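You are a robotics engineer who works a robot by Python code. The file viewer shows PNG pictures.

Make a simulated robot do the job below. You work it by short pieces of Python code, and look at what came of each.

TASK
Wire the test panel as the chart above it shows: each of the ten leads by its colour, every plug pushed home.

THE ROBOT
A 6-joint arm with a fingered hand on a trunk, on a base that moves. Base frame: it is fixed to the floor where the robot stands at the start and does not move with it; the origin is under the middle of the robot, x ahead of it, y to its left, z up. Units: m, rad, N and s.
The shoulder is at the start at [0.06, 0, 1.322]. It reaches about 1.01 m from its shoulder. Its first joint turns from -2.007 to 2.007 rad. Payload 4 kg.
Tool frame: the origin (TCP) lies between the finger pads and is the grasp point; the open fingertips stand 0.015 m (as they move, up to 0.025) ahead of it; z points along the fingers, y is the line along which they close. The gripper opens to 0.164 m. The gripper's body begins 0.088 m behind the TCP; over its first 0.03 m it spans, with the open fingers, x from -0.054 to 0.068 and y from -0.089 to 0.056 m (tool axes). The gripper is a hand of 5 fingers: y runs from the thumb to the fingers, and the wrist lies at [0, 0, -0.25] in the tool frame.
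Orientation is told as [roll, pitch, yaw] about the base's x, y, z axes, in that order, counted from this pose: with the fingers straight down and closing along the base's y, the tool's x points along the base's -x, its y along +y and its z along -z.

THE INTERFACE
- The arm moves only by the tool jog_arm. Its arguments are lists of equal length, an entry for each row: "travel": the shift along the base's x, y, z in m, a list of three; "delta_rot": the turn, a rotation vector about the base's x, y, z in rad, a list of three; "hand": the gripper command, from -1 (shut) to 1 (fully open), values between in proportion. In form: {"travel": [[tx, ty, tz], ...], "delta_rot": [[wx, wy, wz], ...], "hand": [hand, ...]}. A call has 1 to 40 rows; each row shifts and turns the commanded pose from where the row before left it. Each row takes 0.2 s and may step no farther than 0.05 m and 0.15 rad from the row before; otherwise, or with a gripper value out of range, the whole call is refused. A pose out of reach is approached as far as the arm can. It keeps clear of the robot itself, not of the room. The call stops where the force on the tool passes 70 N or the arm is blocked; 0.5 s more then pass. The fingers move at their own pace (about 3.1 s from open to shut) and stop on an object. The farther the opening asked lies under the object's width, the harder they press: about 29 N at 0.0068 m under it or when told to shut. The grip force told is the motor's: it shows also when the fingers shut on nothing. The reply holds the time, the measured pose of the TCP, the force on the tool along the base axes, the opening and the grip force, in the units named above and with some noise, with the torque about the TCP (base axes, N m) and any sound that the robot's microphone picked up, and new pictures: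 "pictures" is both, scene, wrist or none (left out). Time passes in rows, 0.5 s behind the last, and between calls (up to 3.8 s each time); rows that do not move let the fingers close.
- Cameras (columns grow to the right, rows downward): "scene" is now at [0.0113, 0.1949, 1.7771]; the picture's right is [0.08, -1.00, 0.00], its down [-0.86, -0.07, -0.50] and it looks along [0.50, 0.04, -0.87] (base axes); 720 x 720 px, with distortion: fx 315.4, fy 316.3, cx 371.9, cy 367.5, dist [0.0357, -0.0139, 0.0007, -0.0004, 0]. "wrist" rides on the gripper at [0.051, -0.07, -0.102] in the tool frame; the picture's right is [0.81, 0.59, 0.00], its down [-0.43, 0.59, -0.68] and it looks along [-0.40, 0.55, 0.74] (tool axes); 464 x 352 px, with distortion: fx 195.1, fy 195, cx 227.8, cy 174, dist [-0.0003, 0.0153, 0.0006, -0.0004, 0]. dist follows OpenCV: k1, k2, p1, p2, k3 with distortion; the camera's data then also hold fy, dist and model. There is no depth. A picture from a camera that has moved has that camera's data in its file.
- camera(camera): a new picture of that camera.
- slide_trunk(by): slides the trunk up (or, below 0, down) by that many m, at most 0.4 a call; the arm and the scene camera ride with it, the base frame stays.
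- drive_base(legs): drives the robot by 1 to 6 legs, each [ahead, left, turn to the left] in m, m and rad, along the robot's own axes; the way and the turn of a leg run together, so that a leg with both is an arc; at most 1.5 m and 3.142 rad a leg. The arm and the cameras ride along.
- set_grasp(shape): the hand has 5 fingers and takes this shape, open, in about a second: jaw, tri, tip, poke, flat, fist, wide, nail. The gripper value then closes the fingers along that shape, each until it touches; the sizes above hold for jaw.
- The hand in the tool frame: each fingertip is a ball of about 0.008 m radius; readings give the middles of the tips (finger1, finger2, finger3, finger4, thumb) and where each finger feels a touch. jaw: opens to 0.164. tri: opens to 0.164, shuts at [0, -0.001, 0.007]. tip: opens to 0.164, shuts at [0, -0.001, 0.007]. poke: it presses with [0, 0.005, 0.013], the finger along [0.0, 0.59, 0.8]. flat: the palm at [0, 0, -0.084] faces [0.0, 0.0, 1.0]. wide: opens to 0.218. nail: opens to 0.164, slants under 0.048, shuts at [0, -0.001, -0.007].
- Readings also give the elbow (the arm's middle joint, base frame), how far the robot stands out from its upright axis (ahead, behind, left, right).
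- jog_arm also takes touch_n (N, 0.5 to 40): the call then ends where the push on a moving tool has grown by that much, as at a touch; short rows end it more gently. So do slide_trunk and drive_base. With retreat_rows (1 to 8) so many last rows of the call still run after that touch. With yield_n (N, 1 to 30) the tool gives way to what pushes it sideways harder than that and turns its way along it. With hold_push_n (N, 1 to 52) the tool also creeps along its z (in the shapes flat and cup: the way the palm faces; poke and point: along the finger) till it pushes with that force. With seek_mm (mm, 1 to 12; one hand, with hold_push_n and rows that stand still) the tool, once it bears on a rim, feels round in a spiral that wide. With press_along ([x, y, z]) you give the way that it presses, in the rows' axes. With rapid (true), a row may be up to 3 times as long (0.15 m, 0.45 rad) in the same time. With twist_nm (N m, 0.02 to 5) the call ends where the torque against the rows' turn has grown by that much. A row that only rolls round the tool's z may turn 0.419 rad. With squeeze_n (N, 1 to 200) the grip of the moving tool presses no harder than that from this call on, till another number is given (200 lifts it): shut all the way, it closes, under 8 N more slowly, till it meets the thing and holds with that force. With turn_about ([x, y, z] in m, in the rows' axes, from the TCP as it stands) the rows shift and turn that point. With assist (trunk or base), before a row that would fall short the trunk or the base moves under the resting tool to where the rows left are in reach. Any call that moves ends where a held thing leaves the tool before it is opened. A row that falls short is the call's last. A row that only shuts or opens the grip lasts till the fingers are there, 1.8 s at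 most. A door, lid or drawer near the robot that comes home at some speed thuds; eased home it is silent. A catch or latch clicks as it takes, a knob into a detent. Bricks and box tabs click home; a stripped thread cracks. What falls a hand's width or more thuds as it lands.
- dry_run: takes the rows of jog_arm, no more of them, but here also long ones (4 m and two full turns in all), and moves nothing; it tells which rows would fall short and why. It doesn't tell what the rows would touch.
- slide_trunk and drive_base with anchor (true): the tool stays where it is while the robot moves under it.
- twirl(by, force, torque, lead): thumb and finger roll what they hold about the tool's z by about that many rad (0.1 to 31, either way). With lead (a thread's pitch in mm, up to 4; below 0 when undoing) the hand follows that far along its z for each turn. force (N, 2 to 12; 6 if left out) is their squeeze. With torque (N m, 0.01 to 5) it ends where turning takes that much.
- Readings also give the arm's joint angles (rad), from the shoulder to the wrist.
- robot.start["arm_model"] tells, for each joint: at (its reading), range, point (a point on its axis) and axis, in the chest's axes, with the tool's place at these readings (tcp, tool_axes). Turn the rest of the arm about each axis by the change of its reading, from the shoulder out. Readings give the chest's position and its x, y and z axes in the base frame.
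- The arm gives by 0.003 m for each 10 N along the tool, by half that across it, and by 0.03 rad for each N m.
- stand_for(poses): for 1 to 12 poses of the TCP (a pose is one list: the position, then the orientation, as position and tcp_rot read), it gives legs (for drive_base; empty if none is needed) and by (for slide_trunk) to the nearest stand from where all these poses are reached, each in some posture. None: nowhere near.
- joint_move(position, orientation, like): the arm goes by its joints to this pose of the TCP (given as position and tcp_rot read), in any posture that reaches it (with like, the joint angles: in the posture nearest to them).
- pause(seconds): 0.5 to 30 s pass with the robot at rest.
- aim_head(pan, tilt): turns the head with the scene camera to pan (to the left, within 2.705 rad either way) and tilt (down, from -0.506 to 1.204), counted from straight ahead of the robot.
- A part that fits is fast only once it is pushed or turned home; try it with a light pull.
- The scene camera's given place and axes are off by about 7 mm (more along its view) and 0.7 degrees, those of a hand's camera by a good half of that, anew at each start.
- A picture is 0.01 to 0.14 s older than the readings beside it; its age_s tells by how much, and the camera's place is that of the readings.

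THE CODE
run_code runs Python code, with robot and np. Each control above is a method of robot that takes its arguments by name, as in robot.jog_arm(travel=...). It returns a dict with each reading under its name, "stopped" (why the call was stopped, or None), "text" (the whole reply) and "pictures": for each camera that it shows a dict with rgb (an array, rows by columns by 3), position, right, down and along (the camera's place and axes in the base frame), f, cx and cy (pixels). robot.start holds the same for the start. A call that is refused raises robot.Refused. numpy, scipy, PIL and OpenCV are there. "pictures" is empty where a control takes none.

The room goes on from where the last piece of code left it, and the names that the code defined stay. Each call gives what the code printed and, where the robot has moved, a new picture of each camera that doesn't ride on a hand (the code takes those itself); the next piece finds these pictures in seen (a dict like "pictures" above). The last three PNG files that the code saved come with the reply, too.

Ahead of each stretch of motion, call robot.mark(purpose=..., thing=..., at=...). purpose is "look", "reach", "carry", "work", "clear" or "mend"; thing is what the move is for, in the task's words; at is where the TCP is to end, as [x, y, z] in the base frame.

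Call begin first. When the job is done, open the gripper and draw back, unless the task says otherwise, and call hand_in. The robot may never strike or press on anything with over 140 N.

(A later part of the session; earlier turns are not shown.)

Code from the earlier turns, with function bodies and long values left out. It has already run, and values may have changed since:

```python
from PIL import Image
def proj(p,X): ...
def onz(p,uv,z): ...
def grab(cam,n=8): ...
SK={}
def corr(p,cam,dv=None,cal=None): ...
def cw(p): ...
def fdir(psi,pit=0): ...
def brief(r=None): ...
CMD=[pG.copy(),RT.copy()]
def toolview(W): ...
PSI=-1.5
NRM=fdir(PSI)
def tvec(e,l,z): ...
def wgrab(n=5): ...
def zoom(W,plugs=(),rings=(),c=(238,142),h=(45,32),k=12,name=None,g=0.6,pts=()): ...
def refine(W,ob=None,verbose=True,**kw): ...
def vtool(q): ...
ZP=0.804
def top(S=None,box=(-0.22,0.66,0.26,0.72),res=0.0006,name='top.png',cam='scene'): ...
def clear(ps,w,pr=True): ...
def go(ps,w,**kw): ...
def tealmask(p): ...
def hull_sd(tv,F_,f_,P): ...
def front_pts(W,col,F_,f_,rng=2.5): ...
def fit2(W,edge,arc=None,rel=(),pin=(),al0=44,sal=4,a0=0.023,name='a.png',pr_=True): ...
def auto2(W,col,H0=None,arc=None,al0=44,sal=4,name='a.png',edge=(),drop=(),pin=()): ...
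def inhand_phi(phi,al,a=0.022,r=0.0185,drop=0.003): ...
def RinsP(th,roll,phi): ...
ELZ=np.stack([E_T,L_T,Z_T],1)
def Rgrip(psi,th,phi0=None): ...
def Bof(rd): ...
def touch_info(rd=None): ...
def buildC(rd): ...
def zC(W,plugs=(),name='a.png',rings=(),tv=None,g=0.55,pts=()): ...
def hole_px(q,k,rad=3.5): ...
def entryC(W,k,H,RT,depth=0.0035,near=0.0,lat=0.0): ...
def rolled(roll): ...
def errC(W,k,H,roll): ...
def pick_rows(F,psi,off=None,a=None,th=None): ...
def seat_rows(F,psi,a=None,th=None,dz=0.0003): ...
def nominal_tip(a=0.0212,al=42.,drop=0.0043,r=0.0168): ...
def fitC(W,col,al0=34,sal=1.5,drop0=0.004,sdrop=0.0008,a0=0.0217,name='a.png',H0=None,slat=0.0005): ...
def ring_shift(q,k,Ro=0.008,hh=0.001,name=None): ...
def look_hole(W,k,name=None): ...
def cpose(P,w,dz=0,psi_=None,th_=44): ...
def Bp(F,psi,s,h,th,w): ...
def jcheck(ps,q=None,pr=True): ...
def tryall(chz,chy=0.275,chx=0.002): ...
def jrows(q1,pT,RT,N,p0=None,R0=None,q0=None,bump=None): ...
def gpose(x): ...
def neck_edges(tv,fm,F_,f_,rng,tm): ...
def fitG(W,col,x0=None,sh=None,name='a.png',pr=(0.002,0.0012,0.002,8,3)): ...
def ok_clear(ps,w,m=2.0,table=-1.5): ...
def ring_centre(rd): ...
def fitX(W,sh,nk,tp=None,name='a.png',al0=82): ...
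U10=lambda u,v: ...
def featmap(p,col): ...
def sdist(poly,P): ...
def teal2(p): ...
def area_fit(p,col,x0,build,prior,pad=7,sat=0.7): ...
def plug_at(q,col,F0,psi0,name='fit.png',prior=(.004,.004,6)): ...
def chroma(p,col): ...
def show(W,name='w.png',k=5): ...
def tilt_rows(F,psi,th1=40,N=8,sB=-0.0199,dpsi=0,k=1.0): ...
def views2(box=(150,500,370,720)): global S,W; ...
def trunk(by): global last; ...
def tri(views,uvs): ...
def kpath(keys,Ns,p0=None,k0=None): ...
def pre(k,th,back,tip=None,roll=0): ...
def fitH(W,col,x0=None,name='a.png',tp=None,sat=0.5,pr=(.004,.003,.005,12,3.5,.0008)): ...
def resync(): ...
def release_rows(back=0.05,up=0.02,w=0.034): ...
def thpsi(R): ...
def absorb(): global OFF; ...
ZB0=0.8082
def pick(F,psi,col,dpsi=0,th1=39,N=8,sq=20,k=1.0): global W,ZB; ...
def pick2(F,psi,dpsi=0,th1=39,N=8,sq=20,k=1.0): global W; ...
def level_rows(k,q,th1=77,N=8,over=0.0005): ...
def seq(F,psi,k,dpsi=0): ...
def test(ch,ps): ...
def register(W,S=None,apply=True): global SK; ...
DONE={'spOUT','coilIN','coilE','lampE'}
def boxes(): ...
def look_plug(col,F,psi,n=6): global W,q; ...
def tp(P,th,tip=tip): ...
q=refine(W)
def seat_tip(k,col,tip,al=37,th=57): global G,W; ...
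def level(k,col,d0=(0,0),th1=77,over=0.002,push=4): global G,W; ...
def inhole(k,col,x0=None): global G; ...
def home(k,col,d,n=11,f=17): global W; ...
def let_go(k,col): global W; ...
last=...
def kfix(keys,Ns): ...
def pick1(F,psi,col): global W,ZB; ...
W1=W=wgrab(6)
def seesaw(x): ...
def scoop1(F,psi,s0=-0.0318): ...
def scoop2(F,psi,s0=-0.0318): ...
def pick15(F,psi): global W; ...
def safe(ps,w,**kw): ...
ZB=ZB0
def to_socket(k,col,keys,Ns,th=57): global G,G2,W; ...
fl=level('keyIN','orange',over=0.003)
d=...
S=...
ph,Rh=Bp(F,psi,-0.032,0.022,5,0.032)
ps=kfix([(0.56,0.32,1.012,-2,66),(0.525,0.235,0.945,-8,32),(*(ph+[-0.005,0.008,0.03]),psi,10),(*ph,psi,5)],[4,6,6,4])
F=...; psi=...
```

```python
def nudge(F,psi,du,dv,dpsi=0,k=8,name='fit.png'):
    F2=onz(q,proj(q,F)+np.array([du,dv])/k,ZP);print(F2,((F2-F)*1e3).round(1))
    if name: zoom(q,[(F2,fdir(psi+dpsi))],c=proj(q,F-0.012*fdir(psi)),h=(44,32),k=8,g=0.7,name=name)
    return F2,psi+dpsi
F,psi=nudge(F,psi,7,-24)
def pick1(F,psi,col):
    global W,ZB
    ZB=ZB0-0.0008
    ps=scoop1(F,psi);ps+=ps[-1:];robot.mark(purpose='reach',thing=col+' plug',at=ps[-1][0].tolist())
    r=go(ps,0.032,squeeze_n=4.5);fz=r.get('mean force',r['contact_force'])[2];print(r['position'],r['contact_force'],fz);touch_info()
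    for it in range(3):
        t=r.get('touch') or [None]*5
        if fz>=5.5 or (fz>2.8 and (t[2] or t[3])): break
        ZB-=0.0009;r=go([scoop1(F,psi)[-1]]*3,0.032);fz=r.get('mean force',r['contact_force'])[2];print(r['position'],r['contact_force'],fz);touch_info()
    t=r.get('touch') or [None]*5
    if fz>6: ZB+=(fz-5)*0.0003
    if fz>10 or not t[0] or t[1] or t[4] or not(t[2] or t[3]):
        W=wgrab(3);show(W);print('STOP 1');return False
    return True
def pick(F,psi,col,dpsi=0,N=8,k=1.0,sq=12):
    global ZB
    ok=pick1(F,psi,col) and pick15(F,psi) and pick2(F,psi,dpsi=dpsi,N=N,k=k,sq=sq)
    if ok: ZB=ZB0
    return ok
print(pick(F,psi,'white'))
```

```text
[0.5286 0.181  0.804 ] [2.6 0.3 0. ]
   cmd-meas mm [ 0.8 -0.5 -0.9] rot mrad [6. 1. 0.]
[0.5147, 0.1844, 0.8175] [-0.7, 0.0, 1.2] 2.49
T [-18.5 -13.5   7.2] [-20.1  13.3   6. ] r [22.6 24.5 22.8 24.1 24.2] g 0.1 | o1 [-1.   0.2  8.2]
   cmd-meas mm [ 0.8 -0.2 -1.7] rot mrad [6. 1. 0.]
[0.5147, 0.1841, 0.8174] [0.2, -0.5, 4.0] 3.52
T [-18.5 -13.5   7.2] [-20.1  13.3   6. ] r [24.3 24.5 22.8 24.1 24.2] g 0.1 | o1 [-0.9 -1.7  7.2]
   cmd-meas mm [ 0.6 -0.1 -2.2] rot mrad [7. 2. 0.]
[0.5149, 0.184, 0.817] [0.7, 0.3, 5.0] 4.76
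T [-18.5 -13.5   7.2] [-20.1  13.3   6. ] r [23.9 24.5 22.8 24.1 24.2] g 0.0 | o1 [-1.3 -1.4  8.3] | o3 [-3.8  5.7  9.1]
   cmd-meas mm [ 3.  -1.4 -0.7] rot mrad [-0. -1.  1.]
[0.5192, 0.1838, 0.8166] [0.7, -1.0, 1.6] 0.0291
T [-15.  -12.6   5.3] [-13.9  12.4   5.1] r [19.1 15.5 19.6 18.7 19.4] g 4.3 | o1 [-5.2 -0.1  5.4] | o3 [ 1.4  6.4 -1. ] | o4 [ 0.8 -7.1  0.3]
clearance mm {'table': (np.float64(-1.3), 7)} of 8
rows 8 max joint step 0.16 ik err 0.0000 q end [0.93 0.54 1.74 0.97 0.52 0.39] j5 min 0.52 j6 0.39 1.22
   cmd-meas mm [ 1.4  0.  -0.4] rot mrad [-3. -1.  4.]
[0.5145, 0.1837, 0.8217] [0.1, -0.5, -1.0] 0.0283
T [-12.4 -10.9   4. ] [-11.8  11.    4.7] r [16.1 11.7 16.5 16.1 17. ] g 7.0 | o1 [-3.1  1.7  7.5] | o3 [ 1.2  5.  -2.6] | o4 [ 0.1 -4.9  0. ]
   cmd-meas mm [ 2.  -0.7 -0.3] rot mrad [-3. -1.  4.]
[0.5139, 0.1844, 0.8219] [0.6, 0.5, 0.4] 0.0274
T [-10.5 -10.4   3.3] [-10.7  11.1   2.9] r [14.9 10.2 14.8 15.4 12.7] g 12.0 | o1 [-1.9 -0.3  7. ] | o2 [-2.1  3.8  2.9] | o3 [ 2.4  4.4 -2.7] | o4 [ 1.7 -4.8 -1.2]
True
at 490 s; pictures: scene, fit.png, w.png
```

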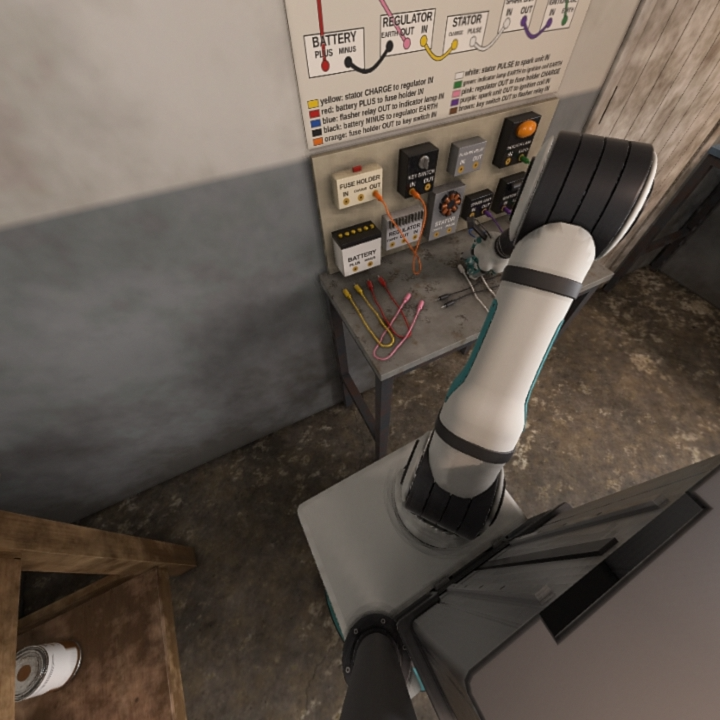

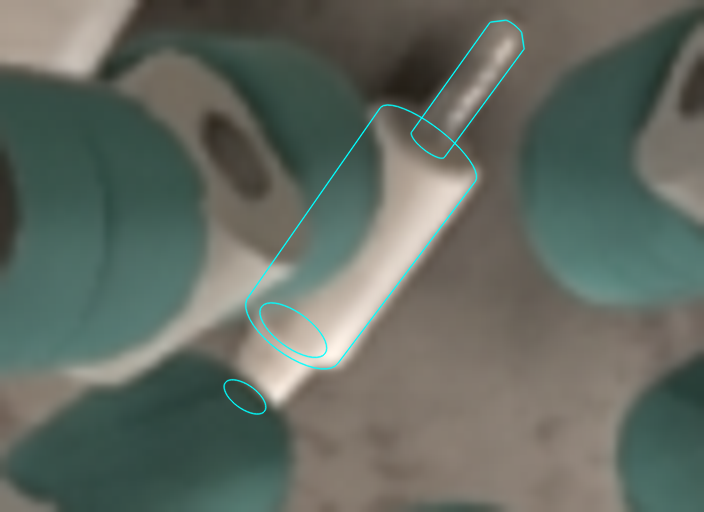

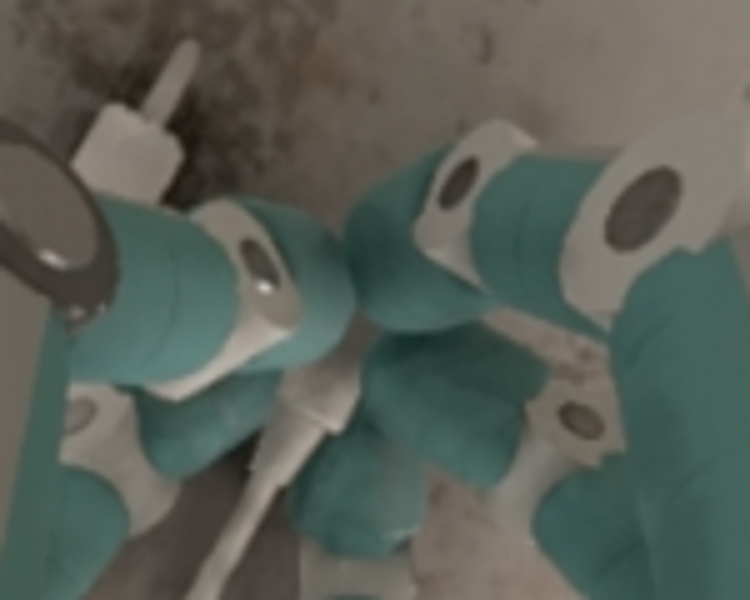

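```python
ps=kfix([(0.505,0.19,0.865,-10,40),(0.44,0.215,0.96,-5,42),(0.415,0.235,1.08,0,44),(0.42,0.24,1.2,0,47),(0.43,0.24,1.31,0,50)],[4,6,6,6,8])
J=jcheck(ps,pr=False);print(J[::4].round(2))
if safe(ps[1:],0.012):
    robot.mark(purpose='carry',thing='white lead',at=ps[-1][0].tolist())
    r=go(ps,0.0);print(r['position'],r['stopped']);touch_info();S=grab('scene',2);Image.fromarray(np.clip(S['rgbf'][130:380,320:570]*1.3,0,255).astype(np.uint8)).resize((875,875),Image.BICUBIC).save('s.png')
    W=wgrab(2);Image.fromarray(np.clip(255*(W['rgbf']/255)**0.75,0,255).astype(np.uint8)).resize((928,704),Image.BICUBIC).save('w.png')
```

```text
[[0.93 0.53 1.74 0.96 0.53 0.4  0.   0.01]
 [0.97 0.41 1.77 0.91 0.64 0.41 0.   0.04]
 [1.04 0.25 1.84 0.87 0.78 0.39 0.   0.04]
 [1.1  0.13 1.81 0.81 0.96 0.42 0.   0.05]
 [1.12 0.07 1.68 0.77 1.13 0.51 0.   0.04]
 [1.12 0.05 1.52 0.76 1.25 0.63 0.   0.05]
 [1.12 0.09 1.29 0.76 1.37 0.76 0.   0.06]
 [1.11 0.12 1.15 0.77 1.41 0.84 0.01 0.01]]
clearance mm {'table': (np.float64(14.5), 0)} of 29
rows 29 max joint step 0.06 ik err 0.0073 q end [1.11 0.12 1.15 0.77 1.41 0.84] j5 min 0.55 j6 0.39 0.84
at 490 s; pictures: none, as the robot has not moved
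```

```python
ps=kfix([(0.505,0.19,0.865,-12,40),(0.44,0.21,0.96,-12,42),(0.415,0.225,1.08,-13,45),(0.42,0.228,1.2,-15,49),(0.43,0.228,1.31,-16,53)],[4,6,6,6,8])
if safe(ps[1:],0.012):
    robot.mark(purpose='carry',thing='white lead',at=ps[-1][0].tolist())
    r=go(ps,0.0);print(r['position'],r['stopped']);touch_info();S=grab('scene',2);Image.fromarray(np.clip(S['rgbf'][130:380,320:570]*1.3,0,255).astype(np.uint8)).resize((875,875),Image.BICUBIC).save('s.png')
    W=wgrab(2);Image.fromarray(np.clip(255*(W['rgbf']/255)**0.75,0,255).astype(np.uint8)).resize((928,704),Image.BICUBIC).save('w.png')
```

```text
clearance mm {'table': (np.float64(14.5), 0)} of 29
rows 29 max joint step 0.05 ik err 0.0000 q end [1.07 0.02 1.29 0.66 1.18 1.04] j5 min 0.54 j6 0.41 1.04
   cmd-meas mm [-0.   0.2 -2. ] rot mrad [ 2.  6. -1.]
[0.43, 0.2278, 1.312] None
T [-10.5 -10.4   3.3] [-10.7  11.1   2.9] r [14.9 10.2 14.8 15.4 12.7] g 11.9 | o1 [-2.3 -0.5  8.1] | o2 [-1.7  3.4  2.9] | o3 [ 2.1  4.5 -3. ] | o4 [ 0.6 -4.4 -1.3]
at 497 s; pictures: scene, s.png, w.png
```

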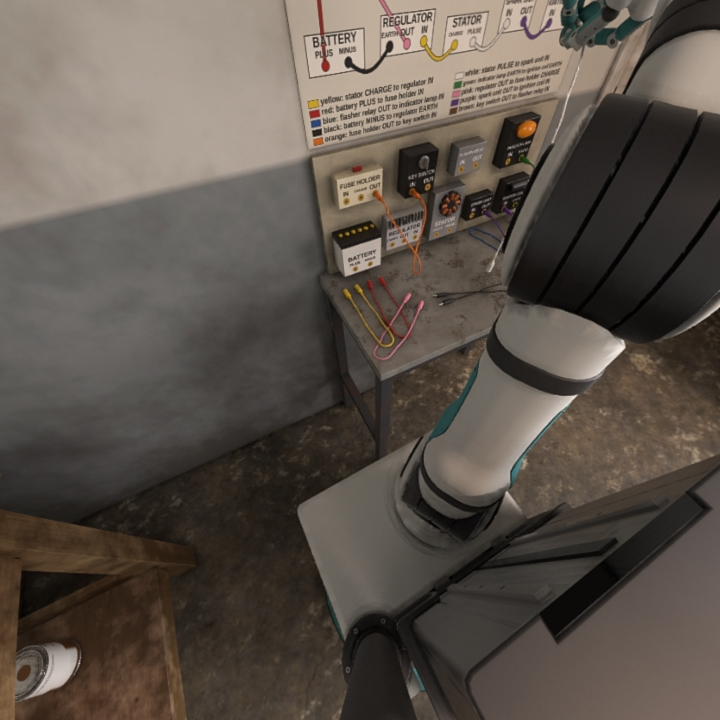

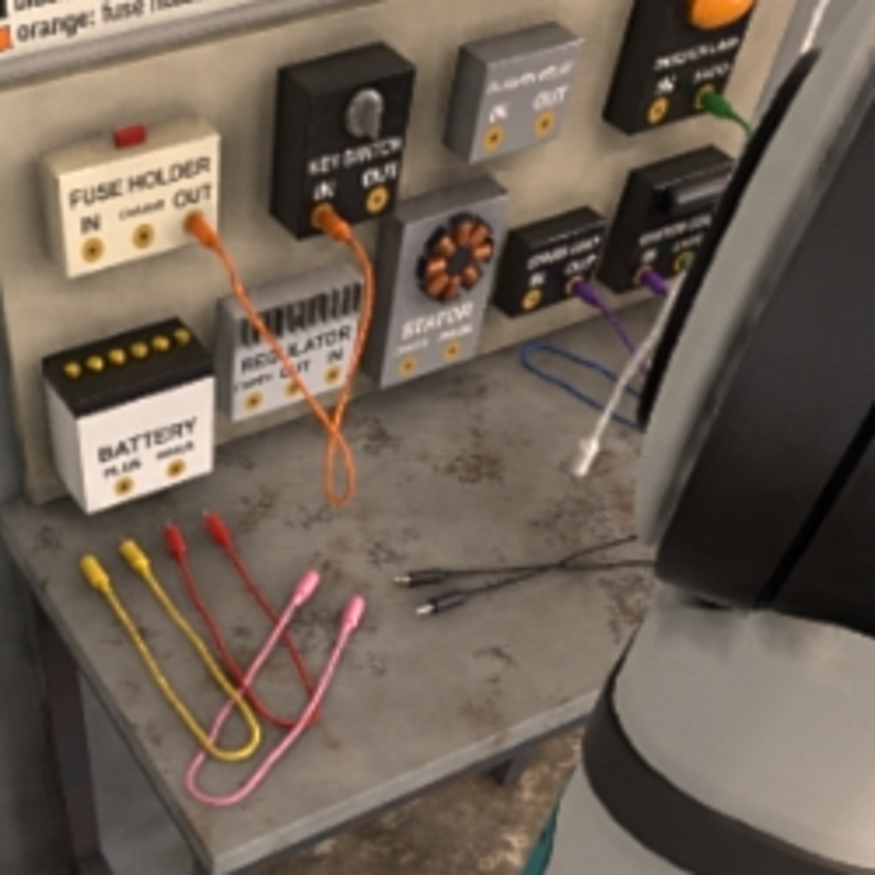

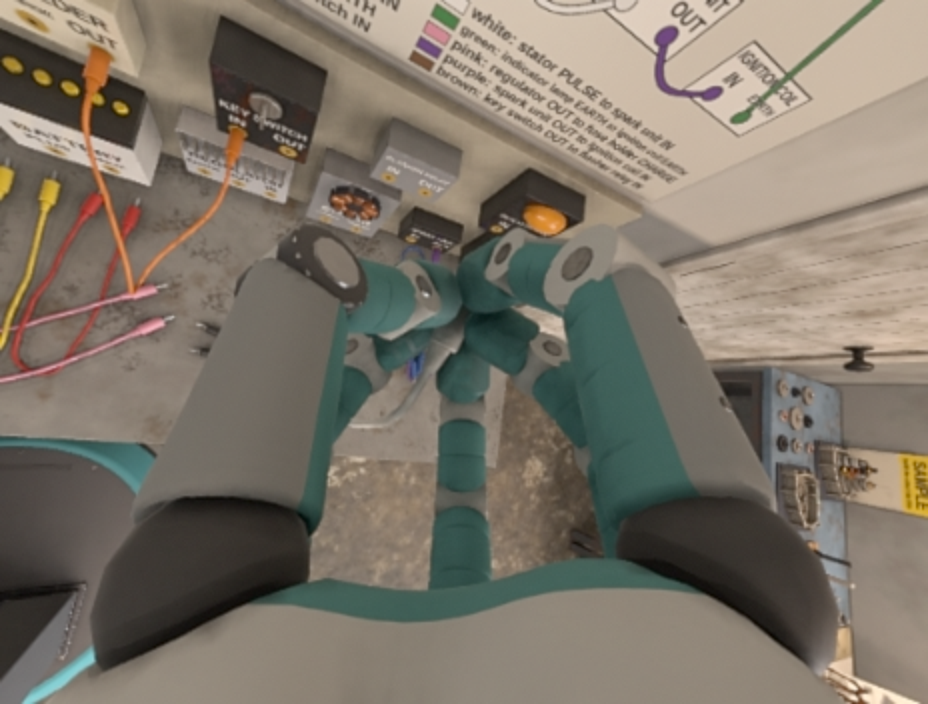

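```python
ps1=kfix([(0.52,0.229,1.31,-17,56),(0.615,0.23,1.302,-18,60)],[6,7])
pe,Re=pre('spIN',57,0.015)
ps2=kpath([(0.608,0.229,1.27,-17,57),(0.567,0.225,1.234,-14,53),(0.518,0.215,1.185,-11,50),(0.465,0.195,1.12,-8,48),(0.455,0.16,1.05,-5,48),(0.505,0.125,0.955,-3,52),(*pe,PSI,57)],[4,4,4,4,4,5,7],p0=ps1[-1][0],k0=(-18,60))
if safe(ps1,0.012):
    J=jcheck(ps1+ps2,pr=False);print(J[:,-2].max(),J[:,4].max(),J[-1].round(2))
    if J[:,-2].max()<0.002 and ok_clear(ps2,0.012):
        robot.mark(purpose='carry',thing='white lead',at=pe.tolist())
        r=go(ps1,0.0);r=go(ps2,0.0);print(r['position'],r['stopped']);touch_info()
        W=wgrab(6);look_hole(W,'spIN');G=fitH(W,'white',[-0.005,0.001,-0.002,48,0])
        S,_=top(box=(0.0,0.5,0.29,0.68),res=0.0005)
```

```text
clearance mm {} of 13
rows 13 max joint step 0.04 ik err 0.0000 q end [0.77 0.28 1.05 0.51 0.88 1.3 ] j5 min 0.88 j6 1.05 1.3
1.924204277733356e-08 1.1705358968975959 [0.99 0.85 1.25 1.25 0.81 0.09 0.   0.01]
clearance mm {} of 32
   cmd-meas mm [-0.3 -0.2 -1.3] rot mrad [-0.  4. -0.]
   cmd-meas mm [ 4.4  0.9 -1.7] rot mrad [-3.  2.  4.]
[0.6018, 0.0996, 0.861] None
T [-10.5 -10.4   3.3] [-10.5  10.5   3.1] r [15.1 10.3 14.8 14.8 12.7] g 12.5 | o1 [-2.9 -1.6  7.7] | o2 [-3.1  3.1  2.9] | o3 [ 3.3  4.  -2.8] | o4 [ 0.9 -4.3 -1.2]
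ring [1.5 0.8] [0.16 0.1 ] 58 hole [1.8 1.1] 38
refine ['stPU', 'spIN'] [-1.  -1.   1.   0.1 -0.1 -0.2] max res 0.6
shoulder [-7.9  2.2 -0.4] alpha 42.7 yaw 0.9 D 12.5 tip [20.8  2.8 26.1] sd [1.7 1.2 1.8] a 17.1 [ 0.8  1.6  1.1 -3.9 -0.8] dil 2.31
at 507 s; pictures: scene, a.png, top.png
```

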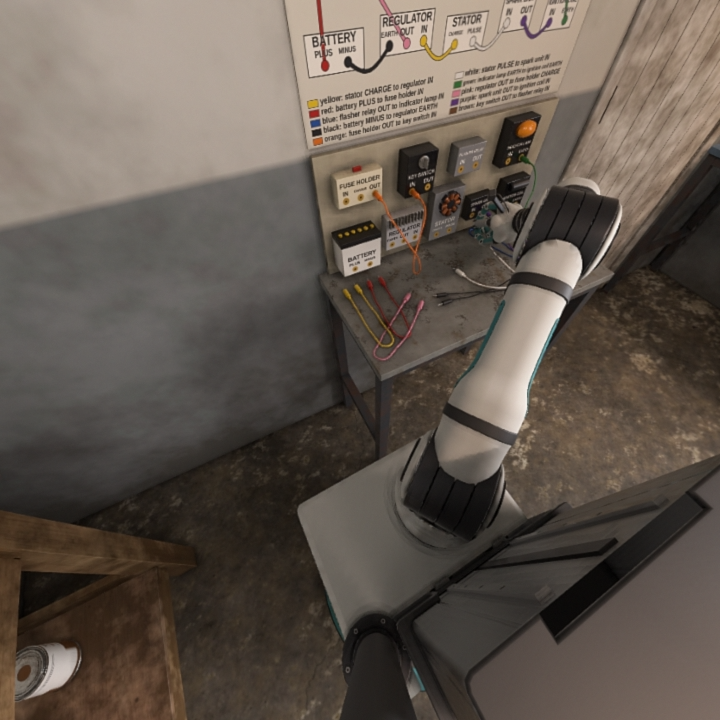

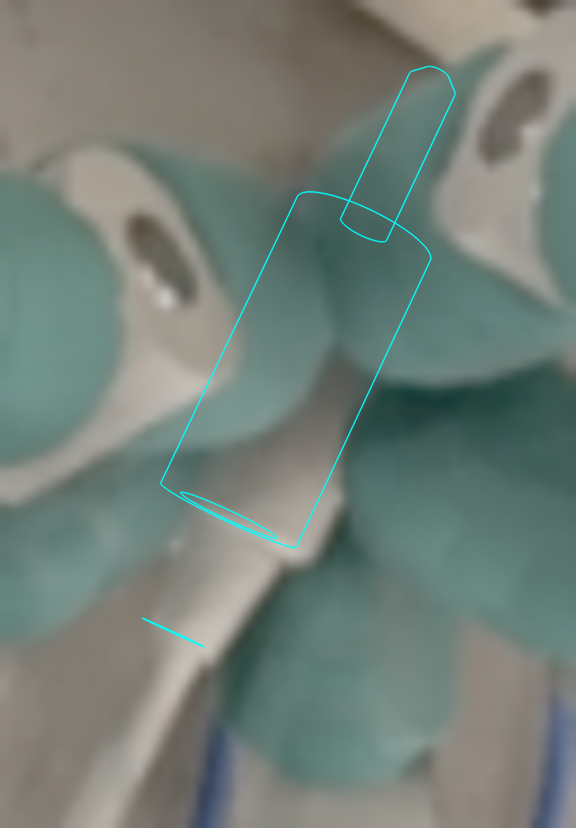

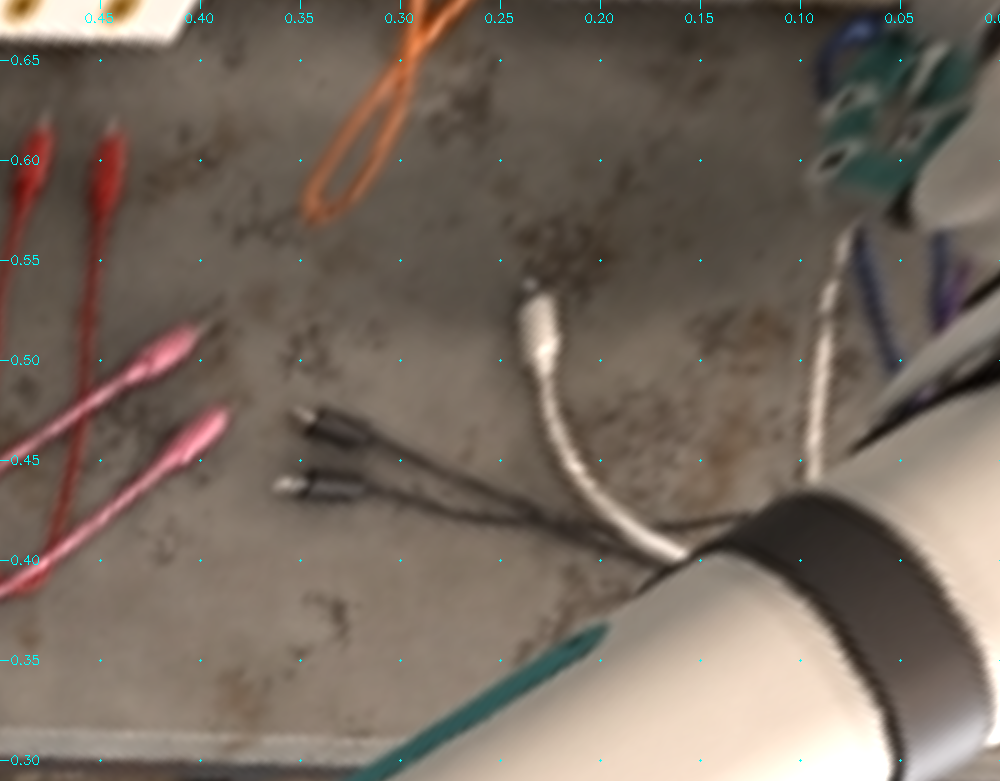

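```python
U9=lambda x,y:np.array([194+(x+.5)/9-.5,114+(y+.5)/9-.5])
G=fitX(W,U9(246,533),U9(183,645),al0=44,name=None);zoom(toolview(W),[gpose(G['x'])],c=(226,160),h=(32,46),k=9,g=0.5,name='a.png')
print((np.array(last['fingertips'])@ELZ*1e3).round(1))
```

```text
shoulder [-7.2  0.9 -1.7] alpha 42.9 yaw -1.3 D 11.9 tip [21.3  0.1 24.8] a 16.6 [-0.2 -0.4  0.9 -0.8  0.7  0.  -0.7  0.2  0.9]
[[ 15.    1.5   3. ]
 [  3.8  -9.6   1.1]
 [-10.5 -10.4   3.3]
 [-10.5  10.5   3.1]
 [  4.1  12.    1.3]]
at 507 s; pictures: a.png
```

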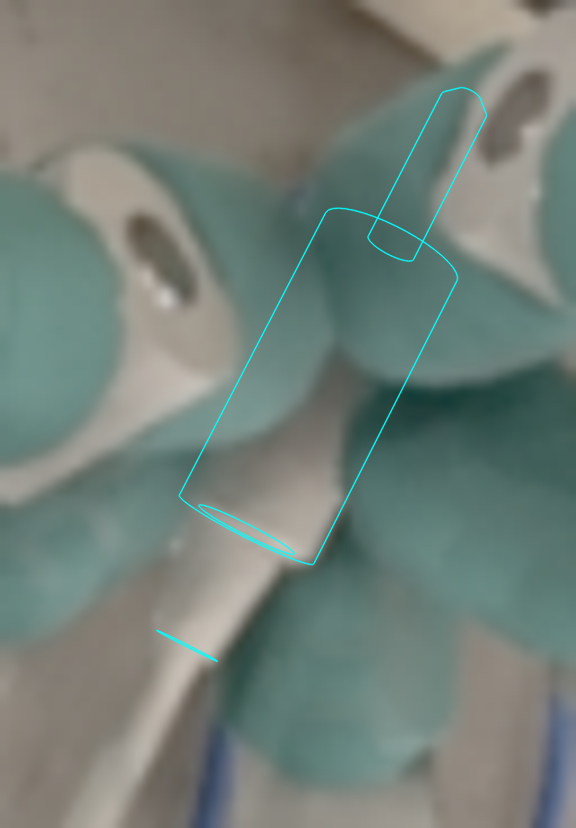

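```python
tip=tvec(0.0222,0.0002,0.0246)
if seat_tip('spIN','white',tip,al=42):
    Image.open('a.png').save('b.png')
    fl=level('spIN','white',over=0.002);print(fl)
```

```text
clearance mm {'spIN': (np.float64(0.8), 6)} of 7
rows 7 max joint step 0.02 ik err 0.0000 q end [0.96 0.89 1.18 1.23 0.8  0.15] j5 min 0.80 j6 0.1 0.15
   cmd-meas mm [ 0.   0.3 -0.6] rot mrad [-3.  2.  4.]
[0.6229, 0.0989, 0.8613] [-0.6, 0.1, -0.3] stopped in row 6: 
T [-10.   -9.2   3.7] [-10.2   9.9   2. ] r [14.1  9.9 13.7 14.3 12.7] g 11.9 | o1 [-3.2  0.2  5.6] | o2 [-3.9  4.3  3.7] | o3 [ 3.2  3.9 -3.6] | o4 [ 1.8 -2.9  0.1] | o5 [-2.3 -4.2  1.9]
ring [3.3 1.8] [0.21 0.19] 23 hole [-0.4  4.5] 9
refine ['stCH', 'stPU', 'spIN'] [-2.1 -1.3  0.6  0.2 -0.4  0.1] max res 0.8
tip: in 0.8 up -1.0 left 0.1 | if on the face: up 0.0 left 0.6 | if at hole height: in 0.0 left 0.6 | B back 35.1 up -15.8 left 0.4 | plug pitch 14.9 yaw -0.2
shift [-0.  -0.7  6.5]
   cmd-meas mm [0. 0. 0.] rot mrad [-3. -3.  2.]
[0.6258, 0.0973, 0.8667] [-3.3, 0.6, -1.6] None 0.0277
T [-9.6 -9.3  2.1] [-10.    9.6   1.9] r [11.4  9.9 13.4 13.9 12.7] g 11.8 | o3 [ 4.6  3.5 -1.4] | o4 [ 3.  -1.6 -0.4]
ring [3.9 1.2] [0.34 0.19] 19 hole [1.  7.1] 2
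refine ['stCH', 'stPU', 'spIN'] [-2.6 -1.   0.9  0.1 -0.3  0.1] max res 1.1
shoulder [-6.3  1.7 -5.5] alpha 63.6 yaw -0.0 D 12.2 tip [11.   1.7 29.5] sd [2.5 1.2 1.3] a 16.0 [ 0.3  0.9  0.6 -2.4 -0.1] dil 0.05
tip: in 1.7 up 4.1 left -0.0 | if on the face: up 5.4 left 0.7 | if at hole height: in 7.1 left -2.3 | B back 29.9 up -9.5 left -1.4 | plug pitch 13.1 yaw -0.2
True
at 511 s; pictures: scene, b.png, a.png
```

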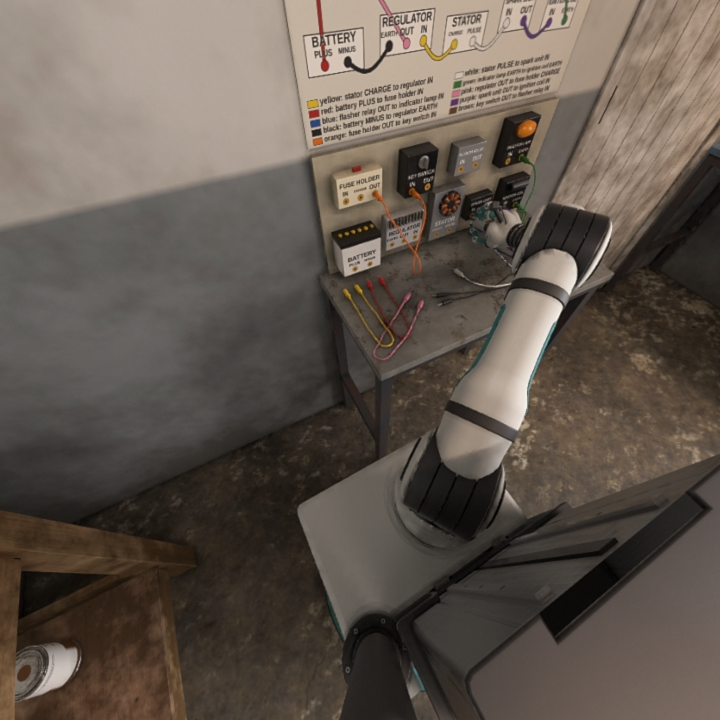

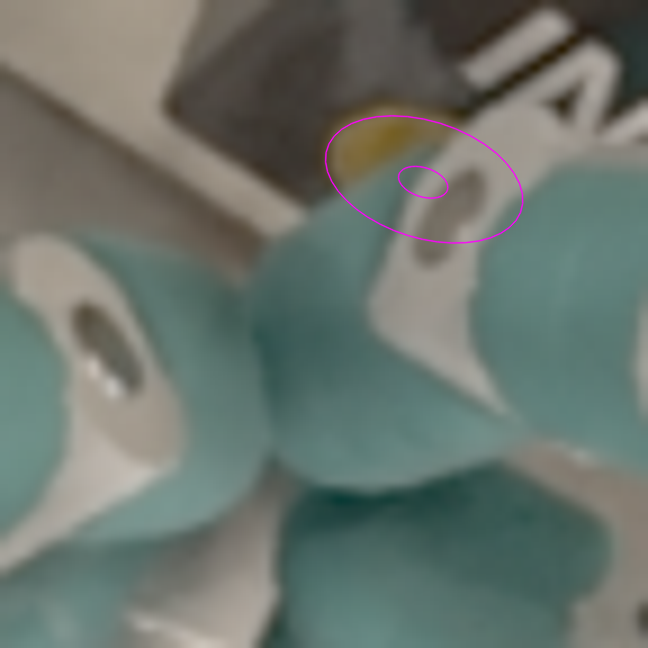

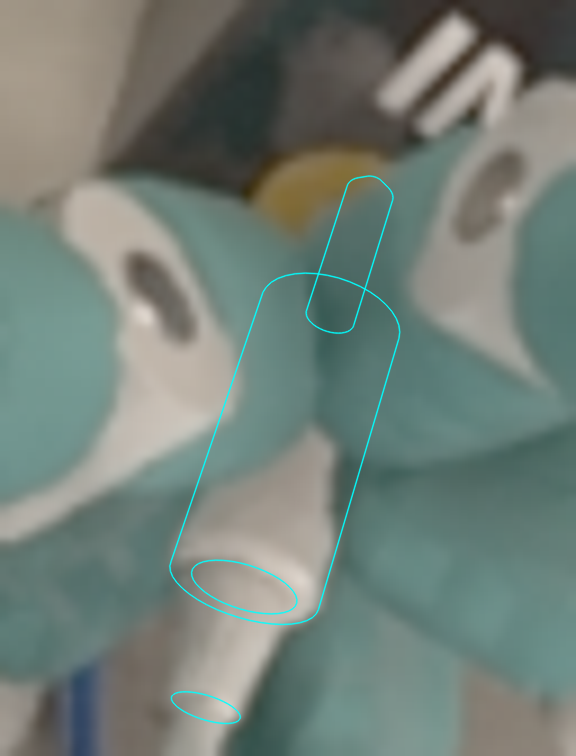

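```python
def let_go(k,col):
    global W
    DONE.add(k);ps=release_rows();robot.mark(purpose='clear',thing=col+' plug',at=ps[-1][0].tolist())
    w0=max(last['width'],0.02);r=go(ps,[w0+0.009,w0+0.009,0.038,0.040],squeeze_n=20);print(r['position'],r['contact_force'])
    W=wgrab(3);q=refine(W,verbose=False);CMD[0]=vtool(cw(W))[0]
    zoom(q,[],c=proj(q,SK[k]-0.015*NRM),h=(26,26),k=9,name='b.png')
d=inhole('spIN','white',G['x']);print(d)
if np.linalg.norm(d)<0.0055 and home('spIN','white',d*0.85):
    let_go('spIN','white');S,_=top(box=(0.0,0.5,0.29,0.68),res=0.0006)
```

```text
shoulder [-5.6  2.1 -6.2] alpha 71.2 yaw -1.1 D 12.5 tip [ 7.   1.4 30.8] sd [0.5 0.4 0.7] a 16.1 [ 1.1  1.   0.6 -2.9 -0.4] dil 0.02
shoulder back 36.8 up -3.5 left 0.6
[-0.     -0.0006  0.0035]
   cmd-meas mm [0. 0. 0.] rot mrad [-0. 11.  5.]
[0.6378, 0.0956, 0.8702] [-15.3, 2.1, -0.4] None HEARD snap
T [-8.3 -9.3  1.6] [-8.7  9.4  2.3] r [11.6  7.7 12.4 12.8 11.1] g 15.8 | o2 [-0.5  2.7  1.3] | o3 [ 3.5  3.3 -0.3] | o4 [ 2.6 -2.7 -0.1] | o5 [-1.6 -3.6 -0.1]
   cmd-meas mm [ 0.8 -2.2 -0.4] rot mrad [-2.  7.  0.]
[0.6106, 0.098, 0.8727] [0.3, -0.2, 0.7]
at 515 s; pictures: scene, a.png, b.png, top.png
```

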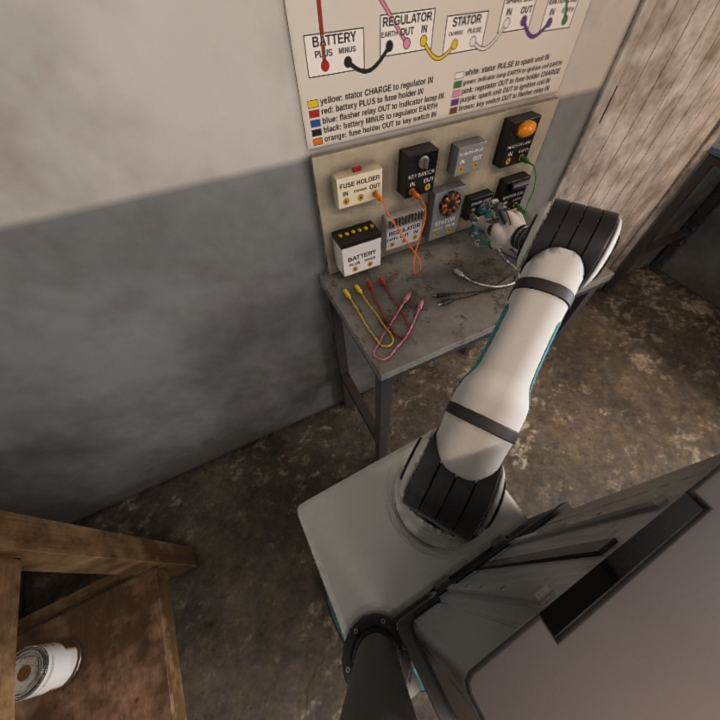

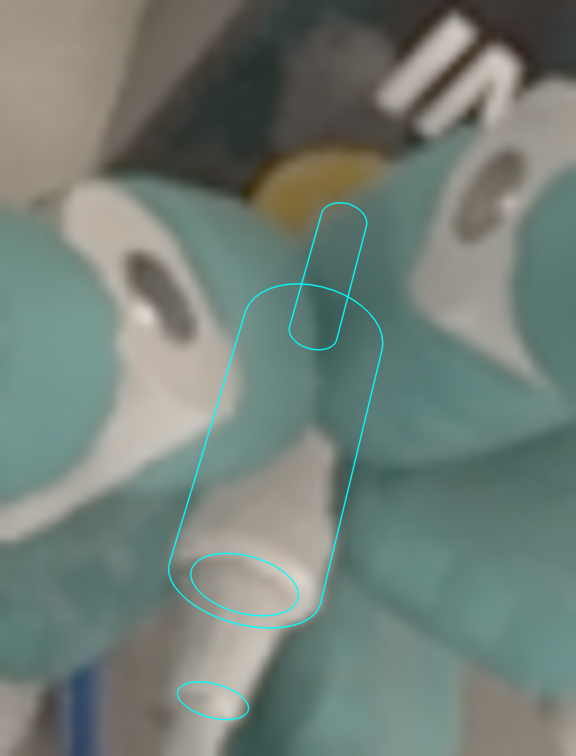

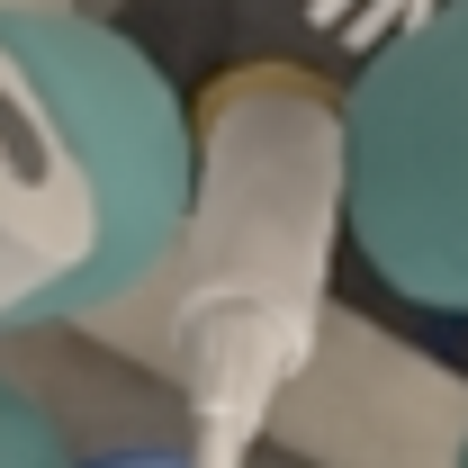

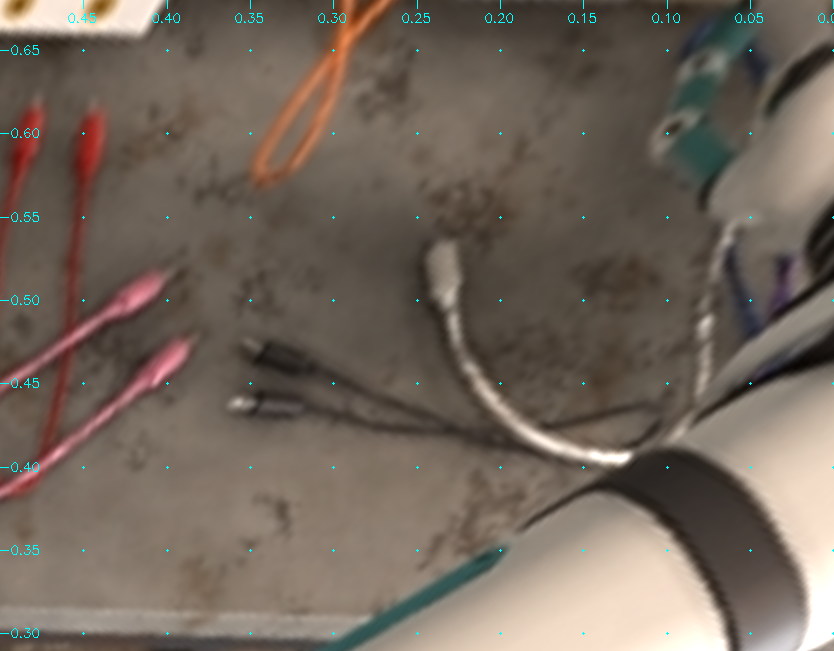

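```python
F,psi=plug_at(corr(S,'scene'),'white',np.array([0.532,0.235]),8,name=None)
F=F+[-0.002,0.001,0]
def hover(F,psi,col,keys,Ns):
    ph,Rh=Bp(F,psi,-0.032,0.022,5,0.032);ps=kfix(keys+[(*ph,psi,5)],Ns)
    if not safe(ps,0.036): return None
    robot.mark(purpose='reach',thing=col+' plug',at=ph.tolist());n=len(ps)
    r=go(ps,[0.04]*(n-7)+[0.032]*7,squeeze_n=20);T=np.array(r['fingertips']);print(r['position'],r['stopped'],np.hypot(T[:,0],T[:,1]).mean().round(4),T[:,2].mean().round(4))
    return look_plug(col,F,psi)
F,psi=hover(F,psi,'white',[(0.57,0.11,0.895,0,64),(0.53,0.185,0.90,4,32),(0.515,0.228,0.862,psi,9)],[4,6,5,3])
```

```text
plug white [0.5311 0.235  0.804 ] 8.0 sd [0.0008 0.0007 2.336 ] (0.11, np.float64(0.34))
clearance mm {} of 18
rows 18 max joint step 0.14 ik err 0.0000 q end [0.75 0.64 1.36 0.07 1.08 0.96] j5 min 0.87 j6 -0.32 0.96
   cmd-meas mm [-1.8 -0.8 -0.3] rot mrad [-4.  9.  1.]
[0.5176, 0.2349, 0.8391] None 0.0239 0.0064
vis-cmd [ 1.6 -0.7 -2.2] OFF [ 1.6 -0.7 -2.2]
plug white [0.5271 0.2384 0.804 ] 8.5 sd [0.0001 0.0001 0.3422] (0.22, np.float64(0.09))
at 519 s; pictures: scene, fit.png
```

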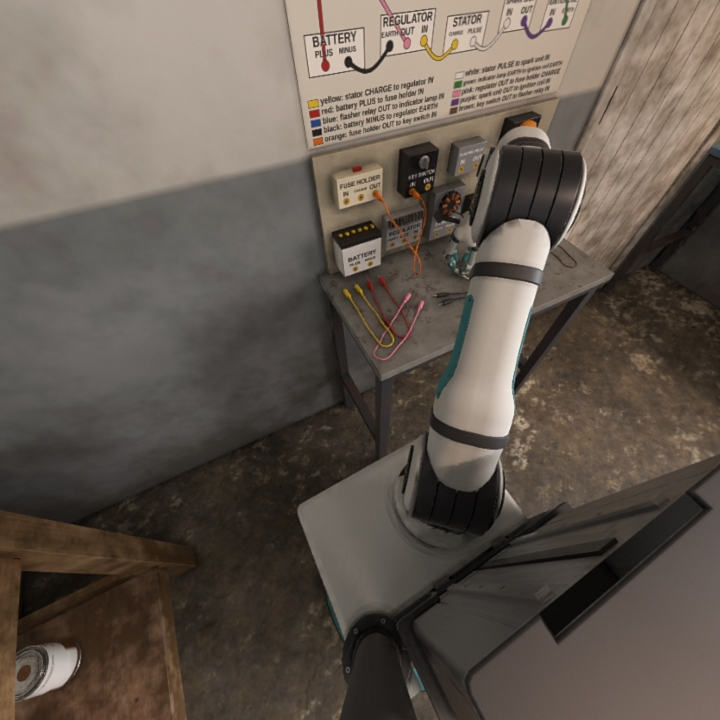

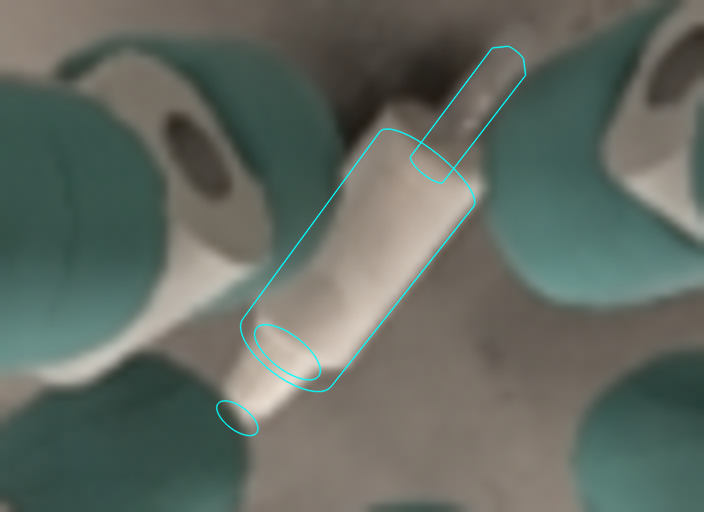

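```python
F,psi=nudge(F,psi,10,-23,name=None)
ok=pick(F,psi,'white',dpsi=-6);print(ok)
for th_ in(54,57,60): print(th_,clear([pre('stPU',th_,-0.002)],0.012,pr=False))
for th_ in(70,73,76): print(th_,clear([pre('stPU',th_,-0.014,tvec(0.008,0.001,0.030))],0.009,pr=False),clear([pre('stPU',th_,-0.008,tvec(0.008,0.001,0.030))],0.02,pr=False))
```

```text
[0.5295 0.2393 0.804 ] [2.4 1.  0. ]
   cmd-meas mm [-0.8 -0.5 -2.1] rot mrad [-4.  3. -1.]
[0.517, 0.2379, 0.8187] [0.5, 0.1, -0.4] 0.19
T [-19.1 -14.3   6.4] [-19.4  14.3   6.1] r [23.8 23.4 23.8 24.1 24.5] g 0.1
   cmd-meas mm [-0.7 -0.4 -2.8] rot mrad [-4.  3. -1.]
[0.5169, 0.2378, 0.8185] [0.1, 0.8, -0.1] 0.16
T [-19.1 -14.3   6.4] [-19.4  14.3   6.1] r [23.8 23.4 23.8 24.1 24.5] g 0.1
   cmd-meas mm [-1.2 -0.5 -4.4] rot mrad [-5.  1. -1.]
[0.5174, 0.2379, 0.8192] [-1.1, 0.2, 2.2] 1.89
T [-19.1 -14.3   6.4] [-19.4  14.3   6.1] r [23.8 23.4 23.8 24.1 24.5] g 0.1 | o3 [-2.3  5.6  9.5]
   cmd-meas mm [-1.3 -0.5 -3.5] rot mrad [-3.  1. -1.]
[0.5175, 0.2379, 0.8174] [-0.3, 0.5, 5.3] 4.57
T [-18.9 -13.6   5.7] [-19.4  14.3   6.1] r [23.8 23.4 23.3 24.1 24.5] g 0.0 | o1 [-1.6 -0.1  8.9] | o3 [-1.9  4.5  9.3] | o4 [-1.5 -5.8  8.6]
   cmd-meas mm [-1.6  0.8 -1.6] rot mrad [-4.  5. -0.]
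[0.5246, 0.2376, 0.8166] [-0.3, -0.1, -0.1] 0.0283
T [-13.4 -11.8   4.5] [-14.1  11.5   5.6] r [17.2 15.6 17.9 18.2 16.4] g 4.4 | o1 [-6.7 -0.1  3.5] | o3 [-0.4  6.3 -0.4] | o4 [ 1.  -5.9 -1.8]
clearance mm {'table': (np.float64(-2.2), 7)} of 8
rows 8 max joint step 0.14 ik err 0.0000 q end [0.92 0.51 1.78 0.98 0.67 0.18] j5 min 0.67 j6 0.18 0.87
   cmd-meas mm [-0.2 -0.4 -1.8] rot mrad [-2.  0.  0.]
[0.5169, 0.2371, 0.8222] [-0.6, -0.1, -0.1] 0.0262
T [-10.4 -11.2   4.1] [-11.   11.5   4.6] r [14.5 12.  15.3 15.9 13.7] g 7.4 | o1 [-4.1 -0.   8.1] | o3 [ 0.8  5.  -0.3] | o4 [ 1.3 -6.5 -2.3]
   cmd-meas mm [-1.6 -1.1 -2.5] rot mrad [-3. -2.  2.]
[0.5183, 0.2378, 0.8232] [-0.6, -0.4, 0.8] 0.0247
T [-9.3 -9.9  2.5] [-10.9  10.9   3.3] r [14.2  9.  13.6 15.4 11.9] g 12.3 | o1 [-3.6 -1.   7.2] | o2 [-2.   3.3  1.7] | o3 [-0.3  4.9  0.7] | o4 [ 2.4 -4.3 -0.7] | o5 [-3.2 -3.6  2.3]
True
54 {'stCH': (np.float64(7.7), 0), 'statorcoil': (np.float64(1.5), 0), 'table': (np.float64(13.3), 0)}
57 {'stCH': (np.float64(8.8), 0), 'statorcoil': (np.float64(4.6), 0), 'table': (np.float64(9.8), 0)}
60 {'stCH': (np.float64(9.9), 0), 'statorcoil': (np.float64(7.6), 0), 'table': (np.float64(5.6), 0)}
70 {'stCH': (np.float64(-1.6), 0), 'statorcoil': (np.float64(-1.2), 0), 'table': (np.float64(9.0), 0)} {'stCH': (np.float64(2.5), 0), 'statorcoil': (np.float64(1.5), 0), 'table': (np.float64(7.2), 0)}
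73 {'stCH': (np.float64(-1.0), 0), 'statorcoil': (np.float64(2.0), 0), 'table': (np.float64(5.2), 0)} {'stCH': (np.float64(3.4), 0), 'statorcoil': (np.float64(4.5), 0), 'table': (np.float64(3.2), 0)}
76 {'stCH': (np.float64(-0.5), 0), 'statorcoil': (np.float64(5.2), 0), 'table': (np.float64(1.5), 0)} {'stCH': (np.float64(4.2), 0), 'statorcoil': (np.float64(7.5), 0), 'table': (np.float64(-0.6), 0)}
at 527 s; pictures: scene, w.png
```

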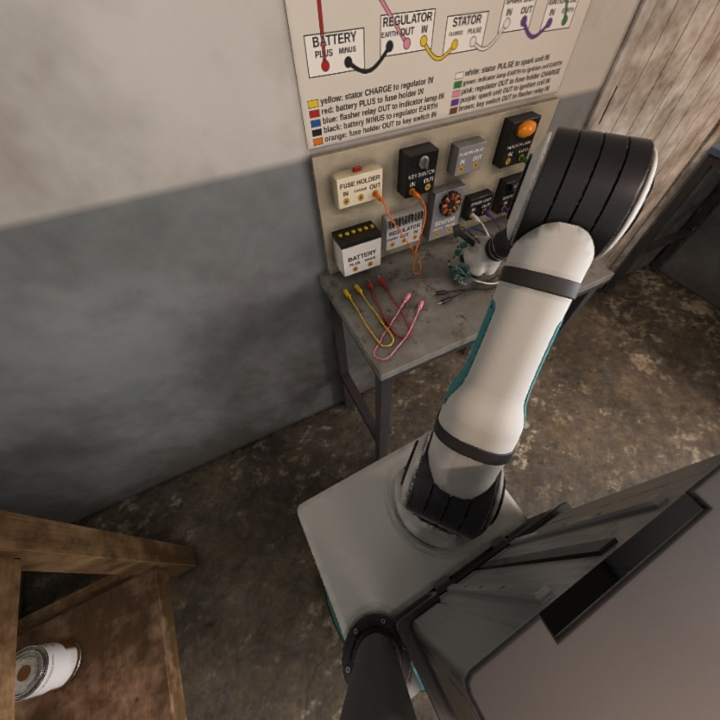

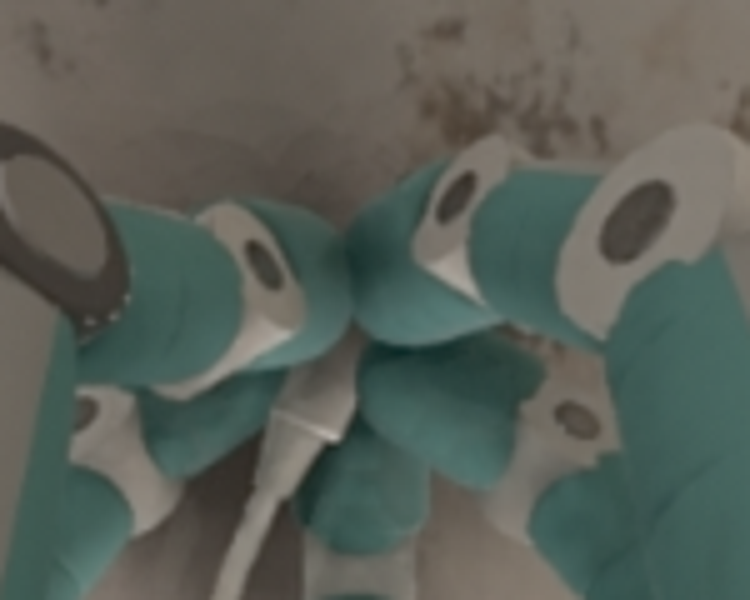

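```python
pe,Re=pre('stPU',57,0.016,tvec(0.020,0.001,0.024));ps=kfix([(0.535,0.225,0.845,1,45),(*pe,PSI,57)],[4,7])
if safe(ps,0.012):
    robot.mark(purpose='carry',thing='white plug',at=pe.tolist())
    r=go(ps,0.0);print(r['position'],r['stopped']);touch_info()
    W=wgrab(6);look_hole(W,'stPU');G=fitH(W,'white',[-0.007,0.001,-0.004,48,0],name=None);print((np.array(last['fingertips'])@ELZ*1e3).round(1))
    a=zoom(toolview(W),[],c=(226,160),h=(32,46),k=9,g=0.6);b=zoom(toolview(W),[gpose(G['x'])],c=(226,160),h=(32,46),k=9,g=0.6);Image.fromarray(np.hstack([a,b])).save('a.png')
```

```text
clearance mm {'table': (np.float64(2.5), 0)} of 11
rows 11 max joint step 0.07 ik err 0.0000 q end [ 0.92  0.71  1.56  1.45  0.71 -0.12] j5 min 0.68 j6 -0.12 0.18
   cmd-meas mm [-2.   0.5 -2. ] rot mrad [-2.  7. -1.]
[0.6088, 0.1809, 0.8418] None
T [-9.3 -9.9  2.5] [-10.9  10.9   3.3] r [14.2  9.  13.6 15.4 11.6] g 12.3 | o1 [-4.3 -0.9  7. ] | o2 [-2.7  2.4  2.1] | o3 [1.6 3.6 0.5] | o4 [ 2.5 -4.8 -1.3]
ring [0.4 3.2] [0.14 0.16] 51 hole [0.6 3.5] 33
refine ['stCH', 'stPU'] [-0.4 -2.3 -0.4  0.5 -0.1 -0. ] max res 0.3
shoulder [-8.8  1.6 -4.1] alpha 50.3 yaw 1.5 D 11.9 tip [16.1  2.6 25.9] sd [2.3 1.3 2.2] a 14.4 [ 2.1 -0.   0.8 -0.9 -1.1] dil 0.31
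[[ 14.2   0.9   2.5]
 [  3.6  -8.2   1.3]
 [ -9.3  -9.9   2.5]
 [-10.9  10.9   3.3]
 [  3.2  11.2   1.1]]
at 530 s; pictures: scene, a.png
```

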